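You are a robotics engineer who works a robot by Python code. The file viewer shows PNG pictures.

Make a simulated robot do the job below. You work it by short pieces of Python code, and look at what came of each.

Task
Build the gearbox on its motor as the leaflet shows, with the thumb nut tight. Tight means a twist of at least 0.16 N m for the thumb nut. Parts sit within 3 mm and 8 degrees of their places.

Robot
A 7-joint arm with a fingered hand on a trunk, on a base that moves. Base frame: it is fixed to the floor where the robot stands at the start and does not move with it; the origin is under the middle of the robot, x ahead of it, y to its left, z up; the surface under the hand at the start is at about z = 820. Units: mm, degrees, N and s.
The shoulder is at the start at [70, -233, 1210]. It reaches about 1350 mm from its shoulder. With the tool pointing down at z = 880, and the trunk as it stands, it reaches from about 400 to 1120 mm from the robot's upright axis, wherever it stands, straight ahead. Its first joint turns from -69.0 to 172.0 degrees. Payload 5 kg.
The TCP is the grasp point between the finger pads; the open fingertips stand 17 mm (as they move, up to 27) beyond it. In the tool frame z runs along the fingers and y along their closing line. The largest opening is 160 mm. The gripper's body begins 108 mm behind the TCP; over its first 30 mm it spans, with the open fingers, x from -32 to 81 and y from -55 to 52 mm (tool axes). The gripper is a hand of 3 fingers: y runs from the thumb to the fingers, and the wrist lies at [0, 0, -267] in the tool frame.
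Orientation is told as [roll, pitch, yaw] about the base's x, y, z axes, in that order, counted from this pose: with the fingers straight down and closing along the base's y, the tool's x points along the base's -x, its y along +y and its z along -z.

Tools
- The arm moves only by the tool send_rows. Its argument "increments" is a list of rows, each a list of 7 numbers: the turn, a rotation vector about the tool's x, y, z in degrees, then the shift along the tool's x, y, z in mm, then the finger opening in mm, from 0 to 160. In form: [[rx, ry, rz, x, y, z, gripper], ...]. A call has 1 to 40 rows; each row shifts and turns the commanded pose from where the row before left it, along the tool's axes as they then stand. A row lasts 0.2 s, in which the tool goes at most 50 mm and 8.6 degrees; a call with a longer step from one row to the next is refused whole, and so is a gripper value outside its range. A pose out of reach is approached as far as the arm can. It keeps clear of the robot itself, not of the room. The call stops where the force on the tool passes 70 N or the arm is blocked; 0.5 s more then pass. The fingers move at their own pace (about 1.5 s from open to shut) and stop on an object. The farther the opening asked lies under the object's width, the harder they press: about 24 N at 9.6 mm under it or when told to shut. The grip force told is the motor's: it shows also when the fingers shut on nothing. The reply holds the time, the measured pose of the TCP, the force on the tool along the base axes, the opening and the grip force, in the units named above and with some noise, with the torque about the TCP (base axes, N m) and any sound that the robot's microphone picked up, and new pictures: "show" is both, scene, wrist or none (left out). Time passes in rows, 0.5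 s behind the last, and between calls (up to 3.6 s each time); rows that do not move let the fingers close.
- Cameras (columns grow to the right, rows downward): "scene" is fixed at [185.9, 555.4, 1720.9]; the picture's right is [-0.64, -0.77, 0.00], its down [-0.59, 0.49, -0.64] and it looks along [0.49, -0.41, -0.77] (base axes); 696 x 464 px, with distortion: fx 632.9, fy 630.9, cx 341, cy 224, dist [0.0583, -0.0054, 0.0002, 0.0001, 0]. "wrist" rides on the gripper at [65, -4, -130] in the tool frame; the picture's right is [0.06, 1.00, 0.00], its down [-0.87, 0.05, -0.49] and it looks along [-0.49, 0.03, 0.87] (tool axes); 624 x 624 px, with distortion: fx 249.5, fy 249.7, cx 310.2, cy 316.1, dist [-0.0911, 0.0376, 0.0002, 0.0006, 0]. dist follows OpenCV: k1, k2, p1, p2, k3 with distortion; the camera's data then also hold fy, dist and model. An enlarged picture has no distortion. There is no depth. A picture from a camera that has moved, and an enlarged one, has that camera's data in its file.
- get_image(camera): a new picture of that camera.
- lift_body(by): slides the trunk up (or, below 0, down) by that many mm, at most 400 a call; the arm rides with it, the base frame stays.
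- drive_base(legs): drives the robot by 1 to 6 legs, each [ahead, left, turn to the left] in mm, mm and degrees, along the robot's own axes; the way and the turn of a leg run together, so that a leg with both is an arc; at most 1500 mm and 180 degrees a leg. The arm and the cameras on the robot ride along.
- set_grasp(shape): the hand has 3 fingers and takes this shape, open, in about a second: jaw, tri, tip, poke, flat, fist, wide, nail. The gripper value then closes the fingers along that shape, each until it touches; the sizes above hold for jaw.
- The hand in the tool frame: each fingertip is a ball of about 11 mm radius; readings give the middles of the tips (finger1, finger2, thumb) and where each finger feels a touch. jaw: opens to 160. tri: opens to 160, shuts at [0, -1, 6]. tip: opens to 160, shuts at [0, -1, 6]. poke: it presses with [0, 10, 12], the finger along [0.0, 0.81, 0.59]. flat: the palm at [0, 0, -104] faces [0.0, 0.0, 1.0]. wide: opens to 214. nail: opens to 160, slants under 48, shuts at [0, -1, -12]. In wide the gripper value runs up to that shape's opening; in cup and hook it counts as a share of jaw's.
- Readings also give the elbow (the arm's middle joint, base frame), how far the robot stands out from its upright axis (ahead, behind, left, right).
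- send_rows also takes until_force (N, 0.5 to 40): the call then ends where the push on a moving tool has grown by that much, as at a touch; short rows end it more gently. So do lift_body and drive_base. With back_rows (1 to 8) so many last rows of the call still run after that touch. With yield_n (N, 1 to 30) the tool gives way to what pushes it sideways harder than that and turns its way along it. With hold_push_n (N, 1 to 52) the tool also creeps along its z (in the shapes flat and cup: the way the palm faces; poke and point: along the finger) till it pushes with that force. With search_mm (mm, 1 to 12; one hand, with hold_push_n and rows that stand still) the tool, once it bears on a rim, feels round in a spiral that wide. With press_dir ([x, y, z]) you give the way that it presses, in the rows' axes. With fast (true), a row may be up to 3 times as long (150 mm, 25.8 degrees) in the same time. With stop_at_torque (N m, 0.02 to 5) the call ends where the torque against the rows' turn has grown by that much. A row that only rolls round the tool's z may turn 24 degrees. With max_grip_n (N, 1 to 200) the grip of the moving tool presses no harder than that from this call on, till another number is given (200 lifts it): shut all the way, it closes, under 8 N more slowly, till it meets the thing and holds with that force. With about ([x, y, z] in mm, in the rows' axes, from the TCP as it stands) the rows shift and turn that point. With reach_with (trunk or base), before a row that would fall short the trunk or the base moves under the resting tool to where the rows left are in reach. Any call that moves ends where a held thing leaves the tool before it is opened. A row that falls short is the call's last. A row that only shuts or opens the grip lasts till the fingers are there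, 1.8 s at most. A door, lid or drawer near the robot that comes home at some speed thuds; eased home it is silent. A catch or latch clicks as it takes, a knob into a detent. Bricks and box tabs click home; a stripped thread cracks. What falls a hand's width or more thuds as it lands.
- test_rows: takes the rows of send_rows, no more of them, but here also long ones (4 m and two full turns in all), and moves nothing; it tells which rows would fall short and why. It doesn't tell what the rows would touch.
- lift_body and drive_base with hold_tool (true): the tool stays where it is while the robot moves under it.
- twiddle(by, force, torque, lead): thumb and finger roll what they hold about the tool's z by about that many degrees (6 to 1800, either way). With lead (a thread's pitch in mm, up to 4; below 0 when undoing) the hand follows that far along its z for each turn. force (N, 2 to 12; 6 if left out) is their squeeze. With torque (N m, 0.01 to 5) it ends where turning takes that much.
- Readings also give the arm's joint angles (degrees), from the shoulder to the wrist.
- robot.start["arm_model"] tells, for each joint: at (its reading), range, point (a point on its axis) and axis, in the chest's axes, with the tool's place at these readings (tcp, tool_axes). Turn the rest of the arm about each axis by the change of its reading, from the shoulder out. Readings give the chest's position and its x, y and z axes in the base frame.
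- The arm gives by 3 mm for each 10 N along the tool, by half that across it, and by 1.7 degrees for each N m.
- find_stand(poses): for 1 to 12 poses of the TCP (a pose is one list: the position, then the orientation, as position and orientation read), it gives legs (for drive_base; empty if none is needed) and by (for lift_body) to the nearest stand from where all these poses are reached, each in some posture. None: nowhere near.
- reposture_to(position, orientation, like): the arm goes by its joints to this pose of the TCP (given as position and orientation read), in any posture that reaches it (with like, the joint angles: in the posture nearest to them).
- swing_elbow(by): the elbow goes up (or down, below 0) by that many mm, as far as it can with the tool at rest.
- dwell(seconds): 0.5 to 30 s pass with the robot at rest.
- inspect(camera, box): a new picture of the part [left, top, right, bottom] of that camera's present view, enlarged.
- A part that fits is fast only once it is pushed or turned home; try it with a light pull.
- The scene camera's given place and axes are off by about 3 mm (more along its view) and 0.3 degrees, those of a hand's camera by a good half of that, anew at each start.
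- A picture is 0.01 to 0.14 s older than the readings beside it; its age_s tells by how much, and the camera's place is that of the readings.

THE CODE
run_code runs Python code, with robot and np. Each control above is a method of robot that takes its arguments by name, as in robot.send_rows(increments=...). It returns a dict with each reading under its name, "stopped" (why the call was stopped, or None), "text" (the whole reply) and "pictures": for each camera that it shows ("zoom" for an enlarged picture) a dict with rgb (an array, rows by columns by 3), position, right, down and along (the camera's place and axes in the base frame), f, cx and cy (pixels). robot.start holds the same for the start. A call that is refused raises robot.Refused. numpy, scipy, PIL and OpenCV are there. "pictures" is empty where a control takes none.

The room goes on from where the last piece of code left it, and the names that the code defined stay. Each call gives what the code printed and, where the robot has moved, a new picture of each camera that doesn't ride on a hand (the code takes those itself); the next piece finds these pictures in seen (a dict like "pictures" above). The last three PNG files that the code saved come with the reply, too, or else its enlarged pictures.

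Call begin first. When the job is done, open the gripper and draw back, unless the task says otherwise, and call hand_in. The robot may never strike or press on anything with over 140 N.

Request:
begin()

```text
The code runs in /workdir/runs/start0.
time_s: 0.0
position: [607.3, 334.4, 1141.4]
orientation: [0.0, 0.1, 0.0]
contact_force: [0.0, 1.3, -1.1]
torque: [0.01, -0.03, -0.03]
opening: 159.8
gripper_force: 0.0
shape: jaw
fingertips: [[15.4, 90.7, 6.4], [-15.0, 89.2, 7.7], [0.4, -92.1, 4.5]]
joint angles: [123.4, -10.4, -93.8, 83.4, -83.7, 33.5, 94.6]
elbow: [526.8, -94.2, 1509.6]
trunk travel left (down, up): [-600.0, 340.0]
robot x, y, heading: [-0.8, -0.1, 0.2]
stands out: [664.0, 280.0, 437.0, 314.0]
chest position: [5.2, -0.2, 1210.0]
chest axes: [[1.0, 0.0, -0.0043], [0.0, 1.0, 0.0001], [0.0043, -0.0001, 1.0]]
at 0 s; pictures: scene
```

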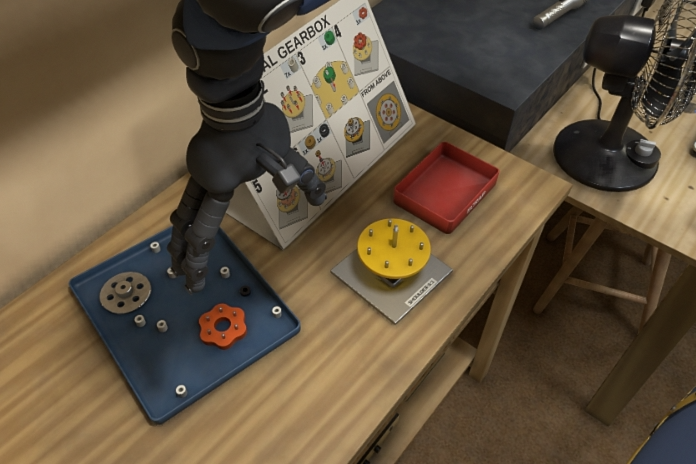

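```python
import json
print({k:v for k,v in robot.start.items() if k not in ('pictures','text')})
from PIL import Image
def save(rgb,name): Image.fromarray(np.asarray(rgb).astype(np.uint8)).save(name)
r=robot.get_image(camera='wrist'); save(r['pictures']['wrist']['rgb'],'w.png')
print({k:v for k,v in r['pictures']['wrist'].items() if k!='rgb'})
r=robot.inspect(camera='scene',box=[220,0,430,250]); save(r['pictures']['zoom']['rgb'],'z1.png')
print({k:v for k,v in r['pictures']['zoom'].items() if k!='rgb'})
r=robot.inspect(camera='scene',box=[60,220,310,430]); save(r['pictures']['zoom']['rgb'],'z2.png')
```

```text
{'stopped': None, 'time_s': 0.0, 'position': [607.3, 334.4, 1141.4], 'orientation': [0.0, 0.1, 0.0], 'contact_force': [0.0, 1.3, -1.1], 'torque': [0.01, -0.03, -0.03], 'opening': 159.8, 'gripper_force': 0.0, 'shape': 'jaw', 'fingertips': [[15.4, 90.7, 6.4], [-15.0, 89.2, 7.7], [0.4, -92.1, 4.5]], 'joint angles': [123.4, -10.4, -93.8, 83.4, -83.7, 33.5, 94.6], 'elbow': [526.8, -94.2, 1509.6], 'trunk travel left (down, up)': [-600.0, 340.0], 'robot x, y, heading': [-0.8, -0.1, 0.2], 'stands out': [664.0, 280.0, 437.0, 314.0], 'chest position': [5.2, -0.2, 1210.0], 'chest axes': [[1.0, 0.0, -0.0043], [0.0, 1.0, 0.0001], [0.0043, -0.0001, 1.0]], 'arm_model': {'at': [123.37, -10.43, -93.83, 83.37, -83.69, 33.55, 94.57], 'range': [[-66.0, 170.0], [-23.0, 147.0], [-147.0, 147.0], [2.0, 144.0], [-84.0, 84.0], [-115.0, 115.0], [-172.0, 172.0]], 'point': [[64.8, -145.1, 0.8], [64.8, -233.1, 0.9], [202.8, -202.5, 92.6], [520.5, -94.4, 300.8], [544.0, 330.5, 282.9], [596.5, 334.6, 204.7], [596.9, 334.6, 149.7]], 'axis': [[0.0, -1.0, 0.0001], [0.5537, -0.0001, -0.8327], [0.819, 0.1811, 0.5445], [-0.5625, 0.0659, 0.8242], [0.8266, 0.0666, 0.5589], [-0.0797, 0.9968, -0.0008],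 [0.0076, -0.0002, -1.0]], 'slides': [False, False, False, False, False, False, False], 'tcp': [598.5, 334.6, -62.0], 'tool_axes': [[-1.0, -0.0001, -0.0076], [-0.0001, 1.0, -0.0002], [0.0076, -0.0002, -1.0]]}}
{'position': array([ 543.5,  331. , 1271.9]), 'right': array([-6.190e-02,  9.981e-01, -7.000e-04]), 'down': array([0.87  , 0.0544, 0.4901]), 'along': array([ 0.4892,  0.0298, -0.8717]), 'f': 249.5, 'cx': 310.2, 'cy': 316.1, 'fy': 249.7, 'dist': array([-0.0911,  0.0376,  0.0002,  0.0006,  0.    ]), 'model': 'radial', 'age_s': 0.014}
{'position': array([ 185.9,  555.4, 1720.9]), 'right': array([-0.6403, -0.7681,  0.    ]), 'down': array([-0.5924,  0.4938, -0.6365]), 'along': array([ 0.4889, -0.4076, -0.7713]), 'f': 1168.0, 'cx': 377.3, 'cy': 411.6, 'age_s': 0.073}
at 0 s; pictures: w.png, z1.png, z2.png
```

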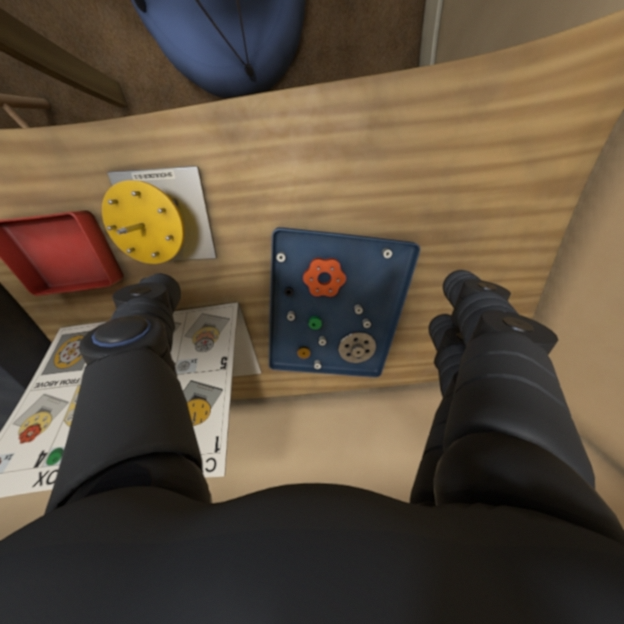

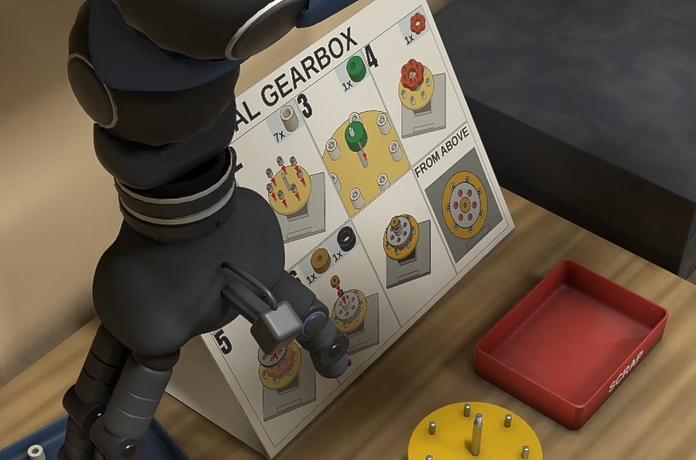

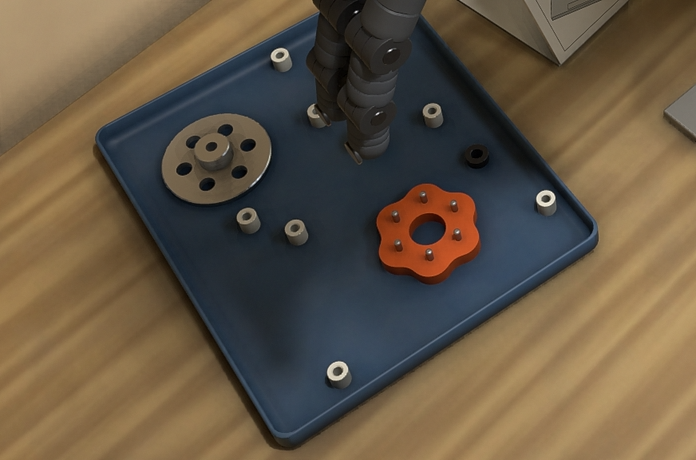

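```python
import cv2
from scipy.spatial.transform import Rotation as Rot
R0=np.diag([-1.,1,-1])
def Rof(o): return Rot.from_euler('xyz',o,degrees=True).as_matrix()@R0
def oof(R): return Rot.from_matrix(R@R0.T).as_euler('xyz',degrees=True)
def ray(p,u,v):
    if 'dist' in p and p['dist'] is not None:
        K=np.array([[p['f'],0,p['cx']],[0,p.get('fy',p['f']),p['cy']],[0,0,1]])
        x,y=cv2.undistortPointsIter(np.array([[[u,v]]],float),K,np.array(p['dist'],float),None,None,(3,100,1e-9))[0,0]
    else:
        x=(u-p['cx'])/p['f'];y=(v-p['cy'])/p.get('fy',p['f'])
    d=np.array(p['right'])*x+np.array(p['down'])*y+np.array(p['along'])
    return np.array(p['position'],float),d/np.linalg.norm(d)
def onz(p,u,v,z):
    o,d=ray(p,u,v); return o+d*(z-o[2])/d[2]
def proj(p,X):
    X=np.atleast_2d(np.array(X,float))-np.array(p['position'])
    M=np.linalg.inv(np.array([p['right'],p['down'],p['along']]).T)
    c=X@M.T; x=c[:,0]/c[:,2];y=c[:,1]/c[:,2]
    if 'dist' in p and p['dist'] is not None:
        k1,k2,p1,p2,k3=p['dist']; r2=x*x+y*y; g=1+k1*r2+k2*r2**2+k3*r2**3
        x,y=x*g+2*p1*x*y+p2*(r2+2*x*x),y*g+p1*(r2+2*y*y)+2*p2*x*y
    return np.stack([p['cx']+p['f']*x,p['cy']+p.get('fy',p['f'])*y],1)
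def tri(rays):
    A=np.zeros((3,3));b=np.zeros(3)
    for o,d in rays:
        P=np.eye(3)-np.outer(d,d);A+=P;b+=P@o
    X=np.linalg.solve(A,b)
    return X,[round(float(np.linalg.norm((np.eye(3)-np.outer(d,d))@(X-o))),2) for o,d in rays]
np.set_printoptions(precision=2,suppress=True,linewidth=150)
S=robot.start['pictures']['scene']
W=robot.get_image(camera='wrist')['pictures']['wrist']
for n,a,b in [('disc',(222,324),(324,278)),('out',(123,289),(358,349)),('shaft top',(395,226),(121,231)),('roller',(181,389),(387,254)),('nut',(245,291),(289,290))]:
    print(n,tri([ray(S,*a),ray(W,*b)]))
for n,a in [('leaf bl',(283,248)),('leaf br',(415,123)),('leaf back',(228,212)),('red',(446,185))]:
    print(n,onz(S,*a,820))
```

```text
disc (array([705.97, 366.9 , 838.92]), [1.31, 1.31])
out (array([867.05, 455.45, 836.04]), [2.89, 2.89])
shaft top (array([613.11,  90.35, 954.56]), [2.03, 2.03])
roller (array([652.73, 473.61, 838.71]), [0.23, 0.23])
nut (array([733.61, 303.54, 840.17]), [1.67, 1.67])
leaf bl [780.49 194.73 820.  ]
leaf br [ 870.47 -219.65  820.  ]
leaf back [914.8  223.04 820.  ]
red [ 702.09 -140.28  820.  ]
at 0 s; pictures: none, as the robot has not moved
```

```python
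last=dict(robot.start)
def upd(r):
    global last
    last=r; return r
def pose(r=None):
    r=r or last
    return np.array(r['position'],float),Rof(r['orientation'])
def brief(r=None):
    r=r or last
    print('t',r.get('time_s'),'pos',r.get('position'),'ori',r.get('orientation'),'F',r.get('contact_force'),'T',r.get('torque'),'open',r.get('opening'),'gf',r.get('gripper_force'),'stop',r.get('stopped'))
grip=160
def mkrows(p0,Ra,p1,Rb,g,step=40,astep=8):
    dr=Rot.from_matrix(Ra.T@Rb).as_rotvec(degrees=True)
    n=int(max(1,np.ceil(np.linalg.norm(p1-p0)/step),np.ceil(np.linalg.norm(dr)/astep)))
    rows=[];R=Ra.copy();dR=Rot.from_rotvec(dr/n,degrees=True).as_matrix()
    for i in range(n):
        s=R.T@((p1-p0)/n)
        rows.append([*map(float,dr/n),*map(float,s),float(g)]);R=R@dR
    return rows
def go(p=None,o=None,g=None,step=40,astep=8,still=0,**kw):
    global grip
    p0,Ra=pose()
    if g is not None: grip=g
    p1=p0 if p is None else np.array(p,float)
    Rb=Ra if o is None else (Rof(o) if np.ndim(o)==1 else o)
    rows=mkrows(p0,Ra,p1,Rb,grip,step,astep)+[[0,0,0,0,0,0,float(grip)]]*still
    while rows:
        r=upd(robot.send_rows(increments=rows[:40],**kw)); rows=rows[40:]
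        if r['stopped']: print('STOPPED',r['stopped']);break
    return r
r=go([607,520,1141],[0,0,0]);print(r['text'])
r=robot.inspect(camera='scene',box=[220,0,430,250]); save(r['pictures']['zoom']['rgb'],'z1.png')
```

```text
time_s: 1.8
position: [608.0, 420.9, 1143.3]
orientation: [0.0, 0.1, 0.0]
contact_force: [-0.5, 0.1, -0.4]
torque: [-0.02, -0.02, 0.01]
opening: 159.9
gripper_force: 0.1
shape: jaw
fingertips: [[14.7, 89.9, 5.6], [-14.3, 90.5, 5.7], [0.4, -92.1, 4.5]]
joint angles: [127.3, -20.5, -98.9, 70.8, -80.4, 40.1, 92.0]
elbow: [484.3, -2.9, 1514.9]
out of reach, approached as far as the arm can: row 3 (row 3: the arm would meet the robot's body; short by 25.0 mm and 0.0 degrees)
joints allow a turn about the tool's z of: [80.0, 0.0]
trunk travel left (down, up): [-600.0, 340.0]
robot x, y, heading: [-0.8, -0.1, 0.2]
stands out: [663.0, 280.0, 524.0, 322.0]
chest position: [4.2, -0.7, 1208.0]
chest axes: [[1.0, 0.0001, -0.004], [-0.0001, 1.0, -0.0005], [0.004, 0.0005, 1.0]]
at 2 s; pictures: scene, z1.png
```

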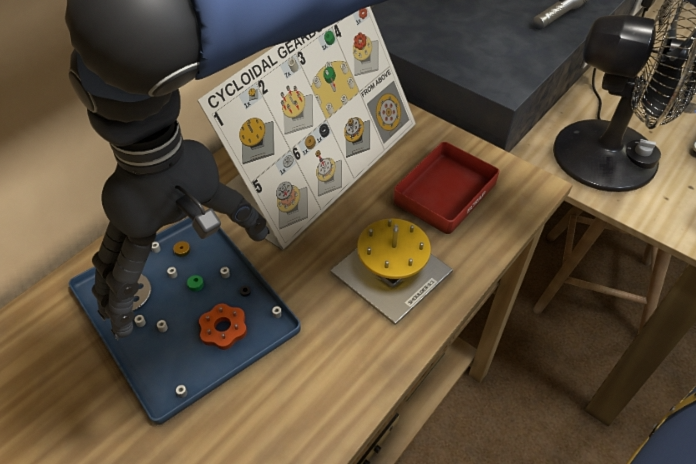

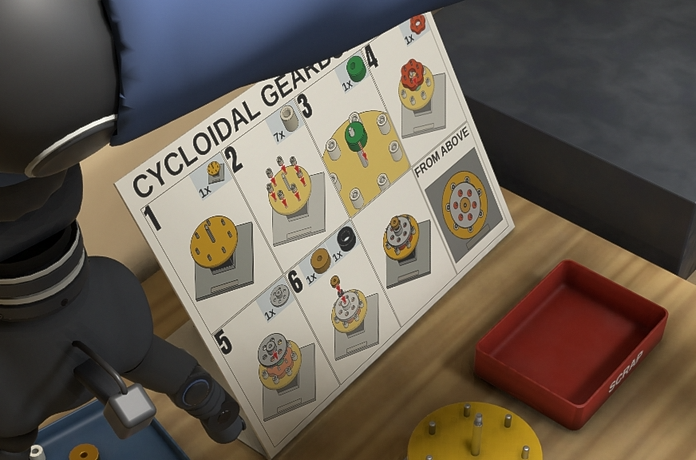

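```python
def zoom(cam,box,name=None,up=1):
    p=robot.inspect(camera=cam,box=[int(b) for b in box])['pictures']['zoom']
    if name:
        im=p['rgb']
        if up!=1: im=cv2.resize(np.asarray(im),None,fx=up,fy=up,interpolation=cv2.INTER_CUBIC)
        save(im,name)
    return p
zoom('scene',[205,55,320,170],'a.png',2);zoom('scene',[295,25,380,125],'b.png',2);zoom('scene',[335,0,405,80],'c.png',2)
```

```text
at 2 s; pictures: a.png, b.png, c.png
```

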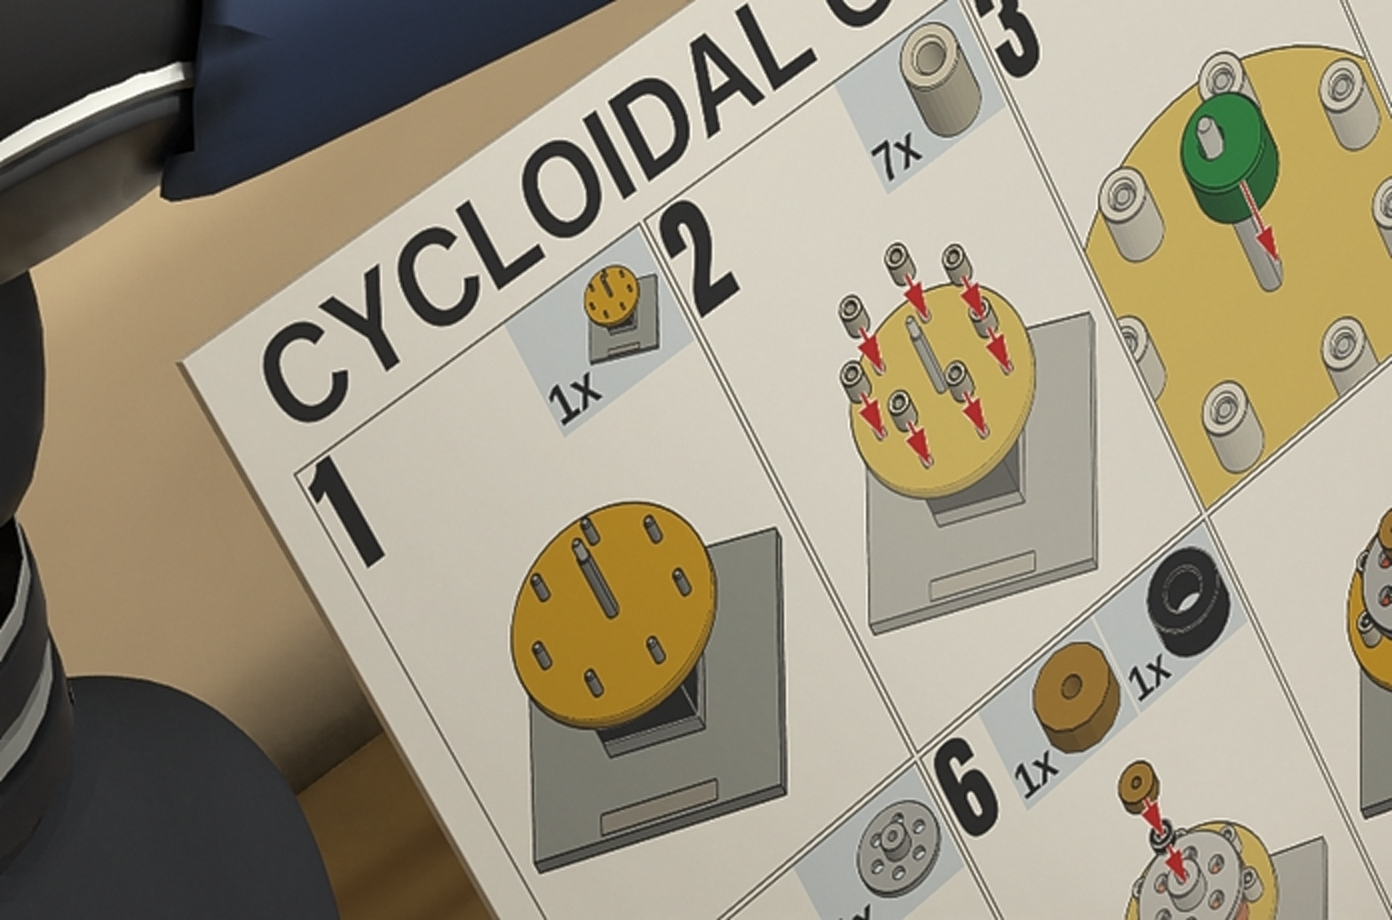

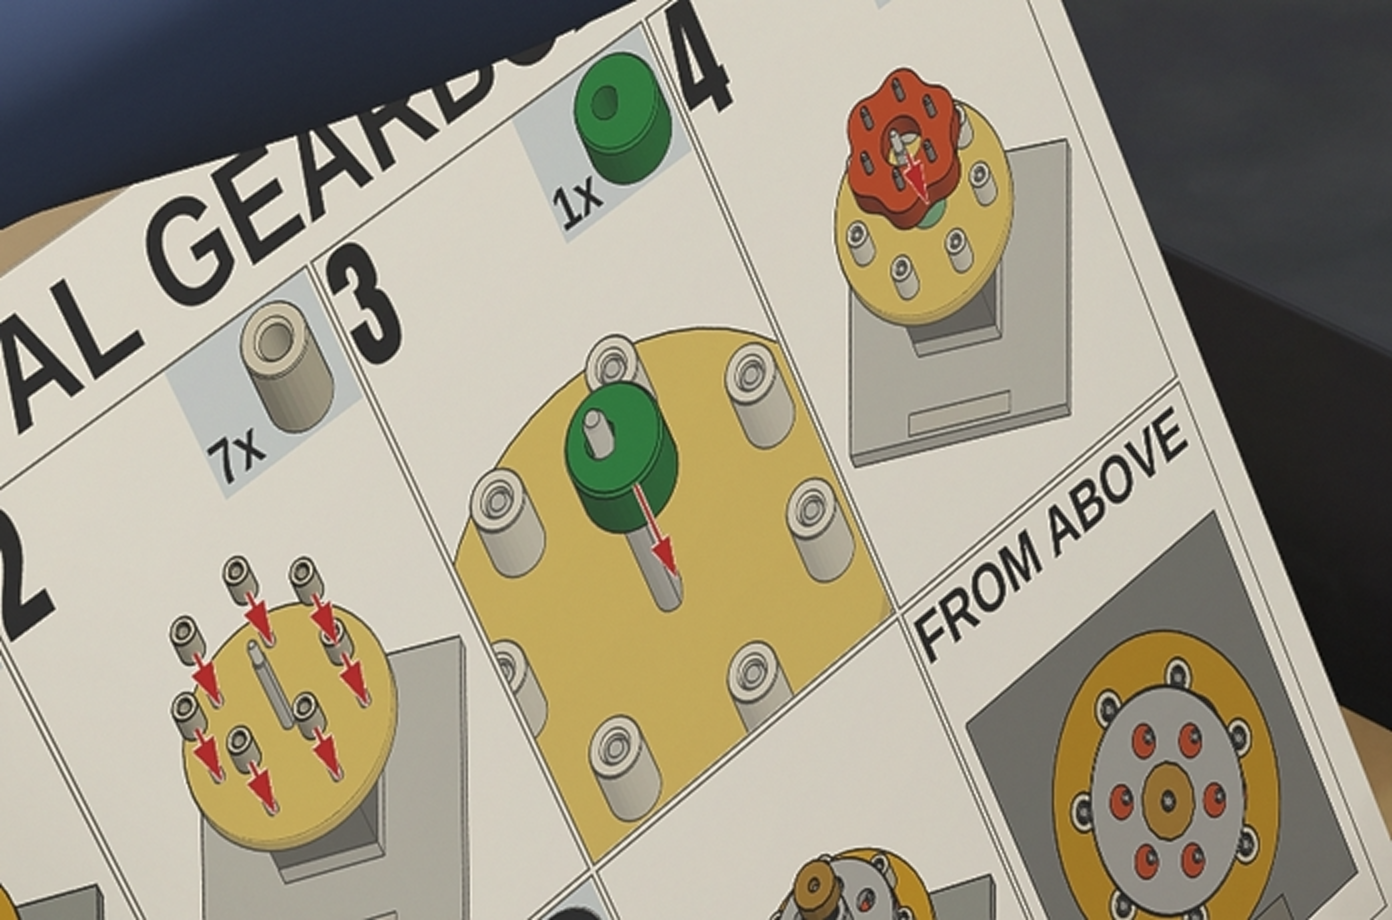

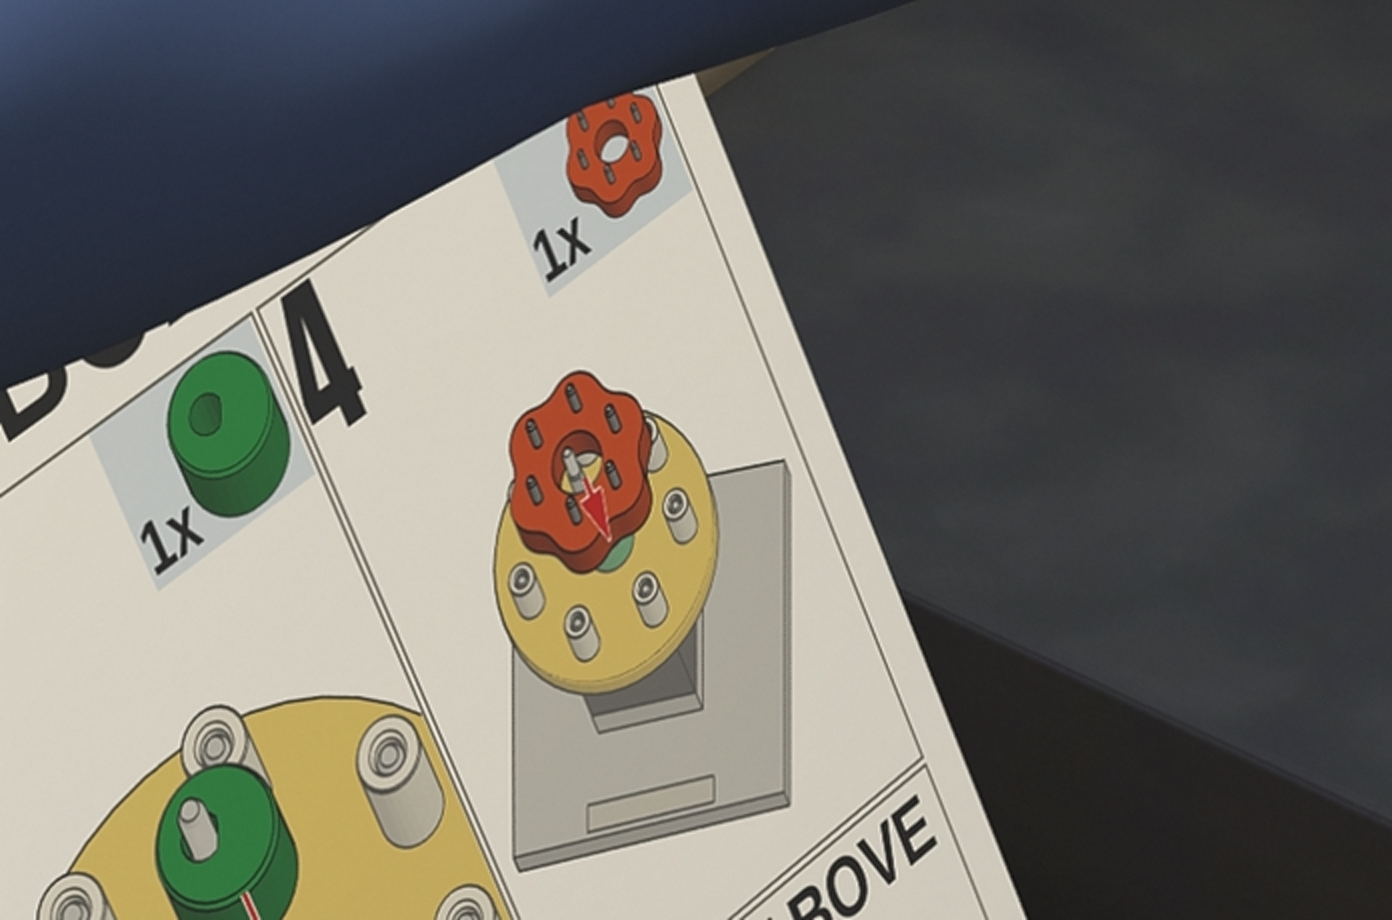

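```python
zoom('scene',[250,145,325,235],'a.png',2);zoom('scene',[288,115,360,200],'b.png',2);zoom('scene',[330,75,415,175],'c.png',2)
```

```text
at 2 s; pictures: a.png, b.png, c.png
```

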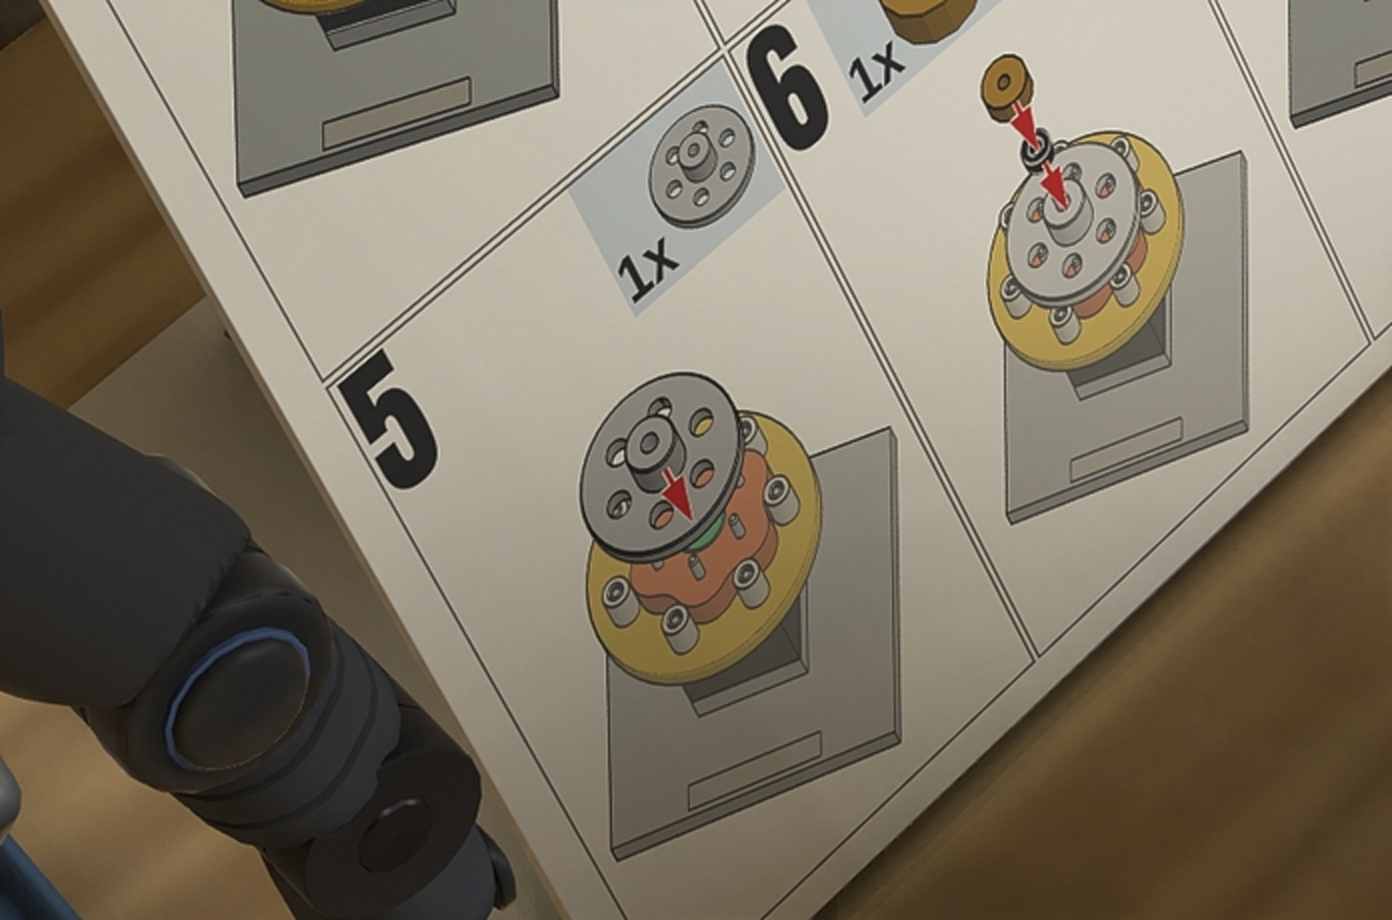

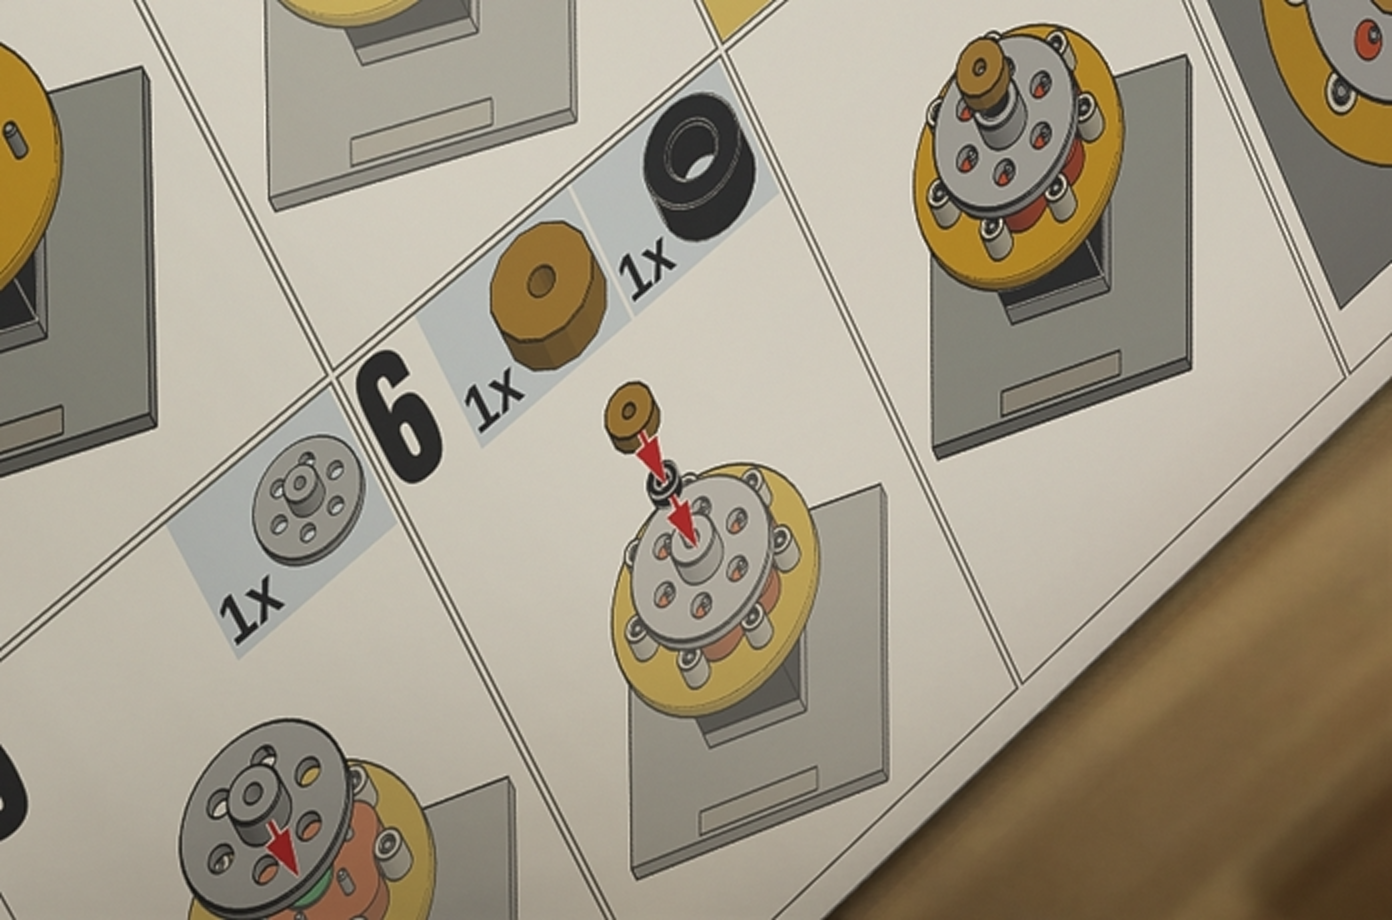

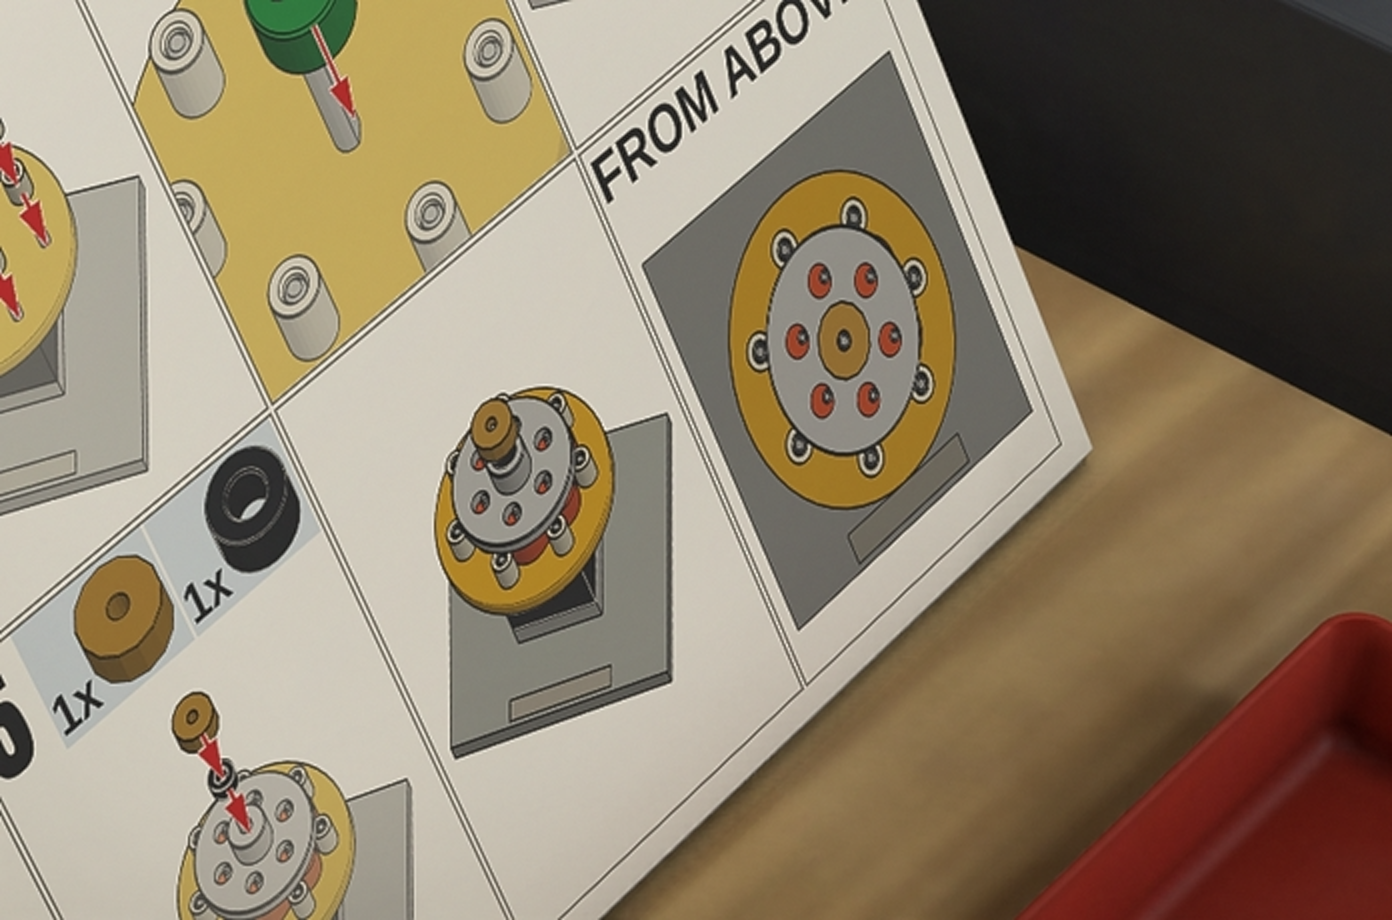

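```python
zoom('scene',[340,205,455,300],'a.png',2);zoom('scene',[145,230,260,306],'b.png',2);zoom('scene',[185,280,300,356],'c.png',2)
```

```text
at 2 s; pictures: a.png, b.png, c.png
```

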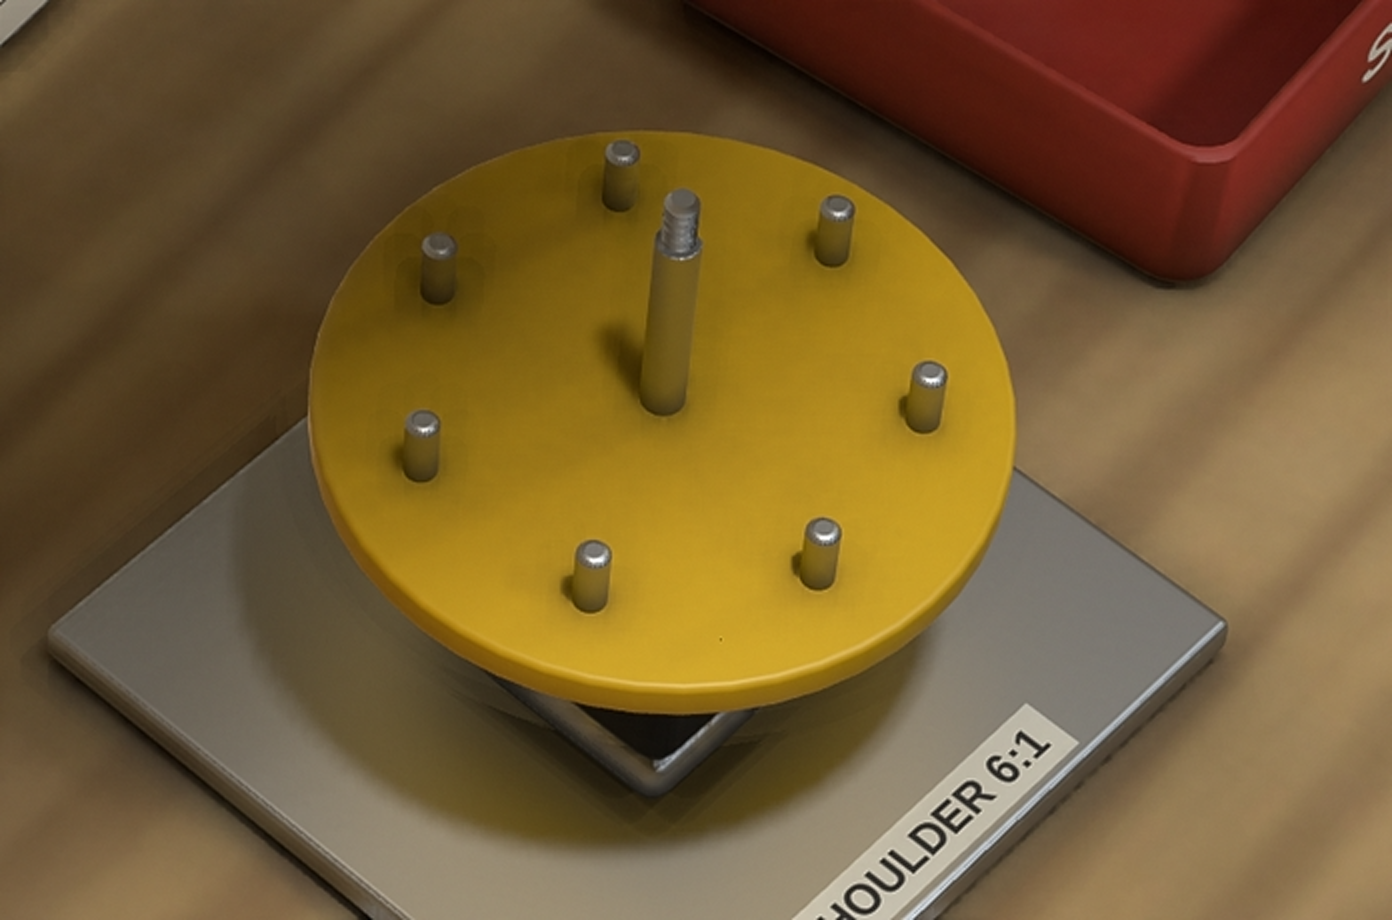

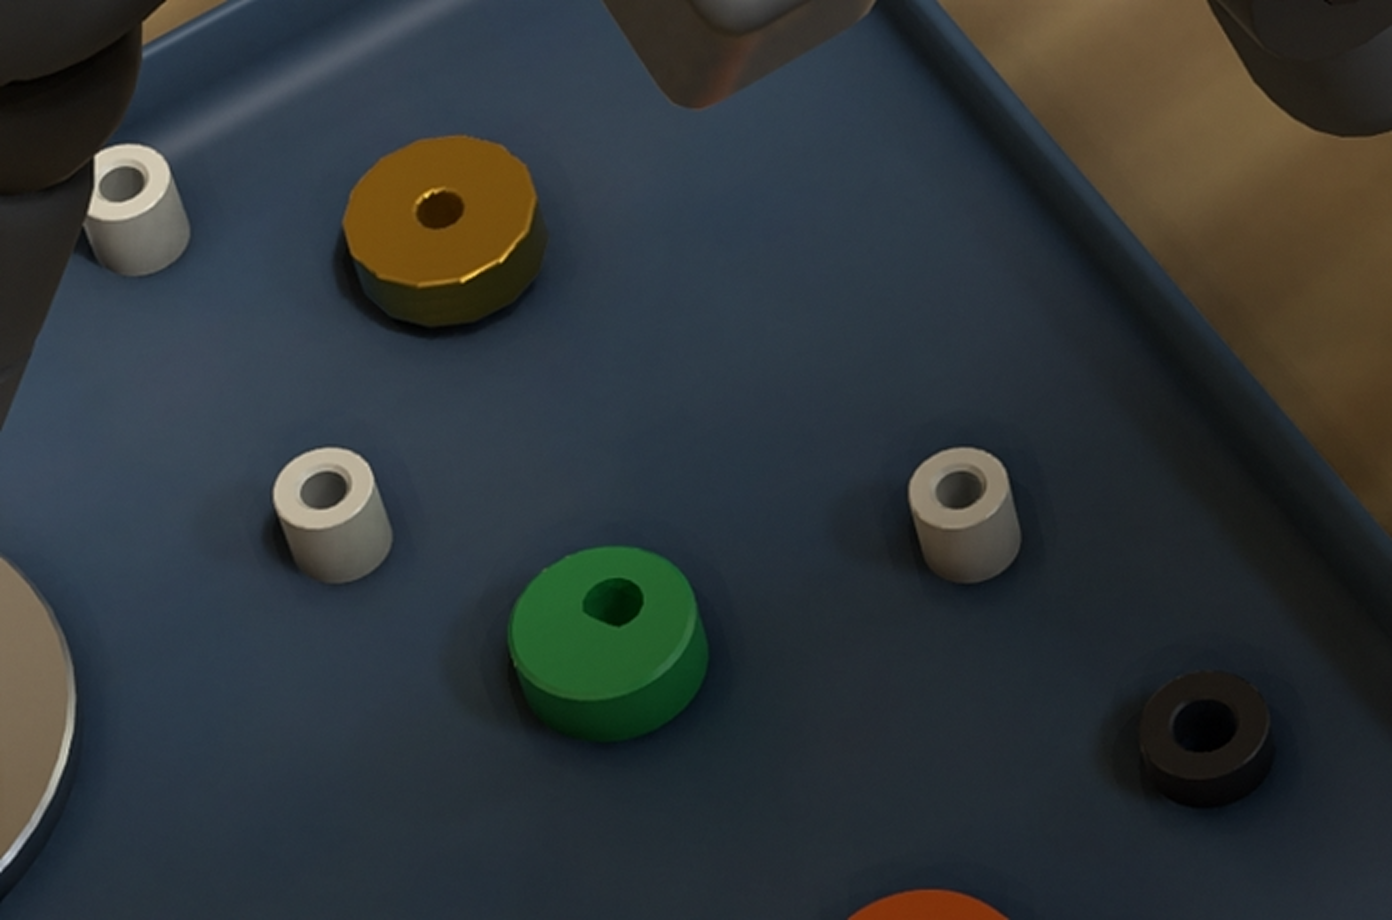

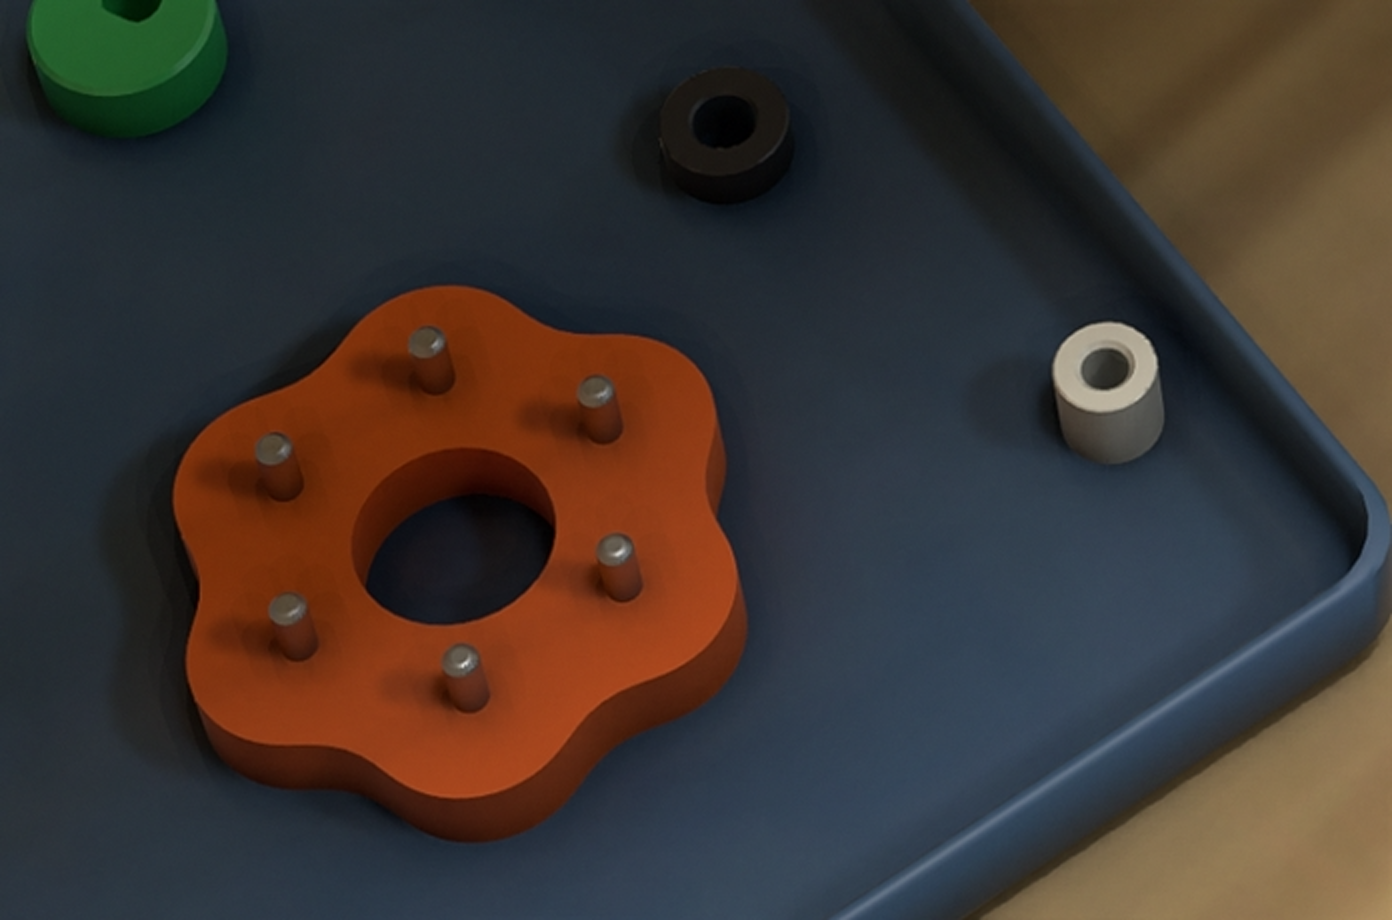

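```python
for n,a,z in [('skirt',(422,60),0),('skirt2',(428,5),0),('table corner',(622,12),820),('table front',(320,80),820),('table front',(20,132),820),('table far',(530,340),820),('base front',(245,97),250),('tray',(275,230),835),('tray',(419,245),835),('tray',(378,376),835),('tray',(270,368),835)]:
    print(n,onz(W,*a,z))
S=seen['scene'] if 'scene' in seen else S
poses=[[653,474,850,0,0,0],[867,455,850,0,0,0],[890,350,850,0,0,0],[613,90,1000,0,0,0],[613,90,900,0,0,0],[653,474,1000,0,0,0]]
r=robot.find_stand(poses=poses);print(r['text'])
for yaw in (-90,-45,45,90):
    r=robot.find_stand(poses=[p[:5]+[yaw] for p in poses]);print(yaw,r['text'])
```

```text
skirt [105.5  732.11   0.  ]
skirt2 [-19.41 708.84   0.  ]
table corner [355.07 694.26 820.  ]
table front [416.4  336.38 820.  ]
table front [ 507.44 -109.2   820.  ]
table far [828.62 858.02 820.  ]
base front [312.27 102.34 250.  ]
tray [624.88 275.74 835.  ]
tray [633.11 528.61 835.  ]
tray [939.91 515.04 835.  ]
tray [930.48 262.43 835.  ]
legs: [[150.0, 150.0, 0.0]]
by: 0.0
-90 legs: [[75.0, 75.0, 0.0], [0.0, 0.0, 15.0]]
by: 0.0
-45 legs: [[150.0, 150.0, 0.0]]
by: 0.0
45 legs: [[150.0, 150.0, 0.0]]
by: 0.0
90 legs: [[150.0, 150.0, 0.0]]
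by: 0.0
at 2 s; pictures: scene
```

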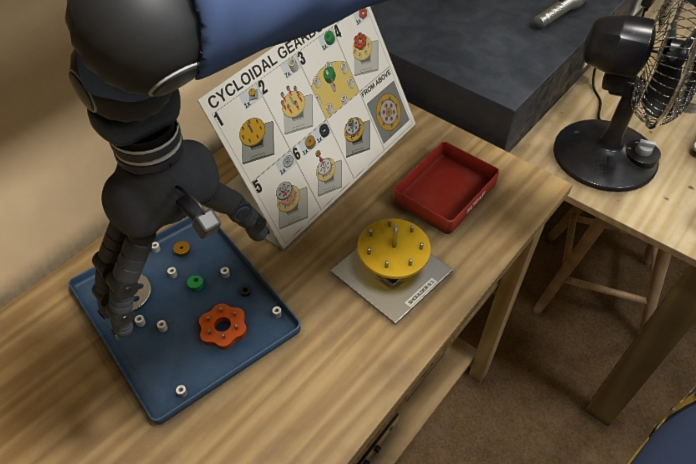

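```python
def wimg(name=None):
    p=robot.get_image(camera='wrist')['pictures']['wrist']
    if name: save(p['rgb'],name)
    return p
r=go([600,330,1141],[0,0,0]);brief()
r=go([560,330,1150],[0,30,0]);print(r['text'])
W2=wimg('w.png')
print(onz(S,570,187,820),onz(S,350,462,820),onz(S,185,178,820),onz(S,2,305,820))
```

```text
t 2.9 pos [601.4, 329.8, 1139.6] ori [0.0, -0.1, 0.2] F [-0.8, -0.5, 0.2] T [-0.03, 0.0, 0.01] open 159.9 gf 0.1 stop None
time_s: 4.8
position: [556.4, 329.8, 1151.5]
orientation: [0.2, 30.0, -0.1]
contact_force: [-0.1, -0.5, 0.9]
torque: [-0.02, -0.02, -0.01]
opening: 159.9
gripper_force: 0.0
shape: jaw
fingertips: [[14.7, 89.9, 5.6], [-14.3, 90.5, 5.7], [0.4, -92.1, 4.5]]
joint angles: [127.8, -12.7, -109.0, 76.9, -69.9, 71.9, 91.6]
elbow: [502.1, -75.1, 1532.4]
joints allow a turn about the tool's z of: [90.0, -190.0]
trunk travel left (down, up): [-600.0, 340.0]
robot x, y, heading: [-0.8, -0.1, 0.2]
stands out: [744.0, 280.0, 433.0, 316.0]
chest position: [4.5, 0.3, 1209.4]
chest axes: [[1.0, 0.0, -0.0044], [0.0, 1.0, 0.0001], [0.0044, -0.0001, 1.0]]
[ 546.   -318.39  820.  ] [416.37 346.85 820.  ] [1042.23  238.74  820.  ] [980.86 618.3  820.  ]
at 5 s; pictures: scene, w.png
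```

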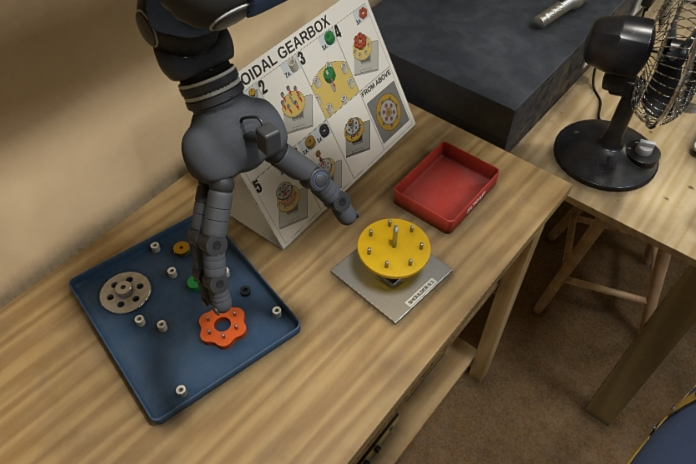

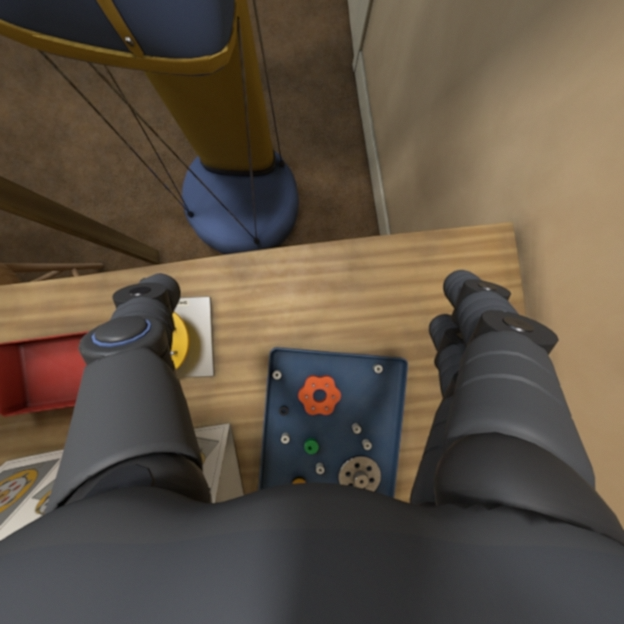

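```python
print(onz(W2,388,232,0),onz(W2,357,75,0),onz(W2,298,200,100),onz(W2,512,224,820))
r=go([600,50,1150],[0,0,0]);brief()
r=upd(robot.drive_base(legs=[[20,250,0],[0,0,12]]));print(r['text'])
```

```text
[ 79.39 762.8    0.  ] [-807.38  560.64    0.  ] [-12.76 276.47 100.  ] [347.9  750.58 820.  ]
t 7.0 pos [601.6, 51.0, 1148.4] ori [-0.2, -0.1, -0.1] F [-0.4, 0.1, 0.3] T [-0.02, -0.01, 0.0] open 159.9 gf 0.0 stop None
time_s: 9.7
position: [596.2, 429.6, 1149.1]
orientation: [-0.1, -0.1, 12.7]
contact_force: [-0.2, 0.0, -0.3]
torque: [0.0, 0.0, -0.04]
opening: 159.9
gripper_force: 0.1
shape: jaw
fingertips: [[14.7, 89.9, 5.6], [-14.3, 90.5, 5.7], [0.4, -92.1, 4.5]]
joint angles: [136.2, 16.7, -108.8, 113.8, -67.6, 38.3, 97.4]
elbow: [544.0, 3.1, 1597.7]
trunk travel left (down, up): [-600.0, 340.0]
robot x, y, heading: [16.2, 252.0, 12.6]
stands out: [658.0, 280.0, 280.0, 446.0]
chest position: [25.3, 249.6, 1208.8]
chest axes: [[0.9757, 0.2189, -0.0037], [-0.2189, 0.9757, 0.0027], [0.0042, -0.0019, 1.0]]
at 10 s; pictures: scene
```

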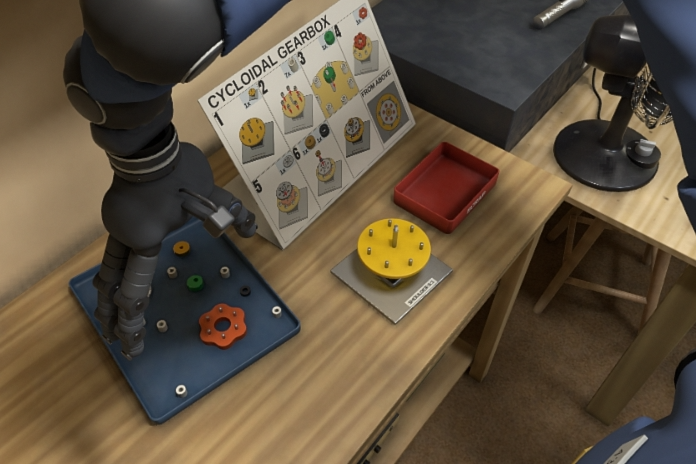

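```python
def test(seq):
    p,R=pose();rows=[]
    for q in seq:
        p1=np.array(q[:3],float);R1=Rof(q[3:])
        dr=Rot.from_matrix(R.T@R1).as_rotvec(degrees=True)
        rows.append([*map(float,dr),*map(float,R.T@(p1-p)),float(grip)]);p,R=p1,R1
    print(robot.test_rows(increments=rows)['text'])
test([[653,474,1000,0,0,0],[653,474,845,0,0,0],[867,455,845,0,0,0],[910,380,845,0,0,0],[660,290,845,0,0,0],[660,290,1000,0,0,0],[613,90,1000,0,0,0],[613,90,910,0,0,0],[613,90,910,0,0,90],[613,90,910,0,0,0],[613,90,910,0,0,-90]])
r=upd(robot.set_grasp(shape='tip'));print(r['text'])
r=go([620,330,1000],[0,0,0],g=30,still=5);print(r['text'])
wimg('w.png')
S1=robot.get_image(camera='scene')['pictures']['scene']
u,v=proj(S1,last['position'])[0];zoom('scene',[u-60,v-50,u+60,v+30],'a.png')
```

```text
would fall short: row 11 (row 11: joint 7 at its end (1 is at the shoulder); short by 0.0 mm and 8.0 degrees; the last pose is in reach with the trunk moved by 200.0 mm; with reach_with the robot looks for a place from which the rows are in reach)
fingertips at the last pose, as now bent (base frame): [[702.0, 106.0, 905.0], [702.0, 76.0, 905.0], [520.0, 92.0, 906.0]]
time_s: 10.6
position: [596.8, 430.2, 1150.4]
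orientation: [-0.1, -0.1, 12.6]
contact_force: [0.6, -0.5, 0.7]
torque: [0.02, -0.03, 0.0]
opening: 159.9
gripper_force: 0.1
shape: tip
fingertips: [[14.7, 89.9, 5.6], [-14.3, 90.5, 5.7], [0.4, -92.1, 4.5]]
joint angles: [136.1, 16.6, -108.8, 113.7, -67.6, 38.3, 97.4]
elbow: [547.0, 2.4, 1594.4]
trunk travel left (down, up): [-600.0, 340.0]
robot x, y, heading: [16.2, 252.0, 12.6]
stands out: [659.0, 280.0, 280.0, 444.0]
chest position: [25.5, 250.5, 1208.7]
chest axes: [[0.976, 0.218, -0.004], [-0.2179, 0.976, 0.0022], [0.0043, -0.0012, 1.0]]
time_s: 13.7
position: [619.6, 331.8, 999.0]
orientation: [-0.4, 0.2, 0.1]
contact_force: [-0.2, 1.3, -0.6]
mean force: [-0.04, -0.11, -0.36]
torque: [-0.03, -0.01, 0.02]
opening: 28.9
gripper_force: 0.1
shape: tip
fingertips: [[15.1, 24.9, 6.0], [-14.7, 26.0, 6.4], [0.1, -26.8, 5.0]]
joint angles: [127.1, 25.3, -116.0, 123.7, -64.7, 22.8, 108.4]
elbow: [599.4, -74.2, 1512.3]
joints allow a turn about the tool's z of: [60.0, -280.0]
trunk travel left (down, up): [-600.0, 340.0]
robot x, y, heading: [16.2, 252.0, 12.6]
stands out: [657.0, 280.0, 280.0, 537.0]
chest position: [25.4, 249.8, 1209.4]
chest axes: [[0.9759, 0.218, -0.0041], [-0.218, 0.9759, 0.0029], [0.0047, -0.0019, 1.0]]
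at 14 s; pictures: scene, w.png, a.png
```

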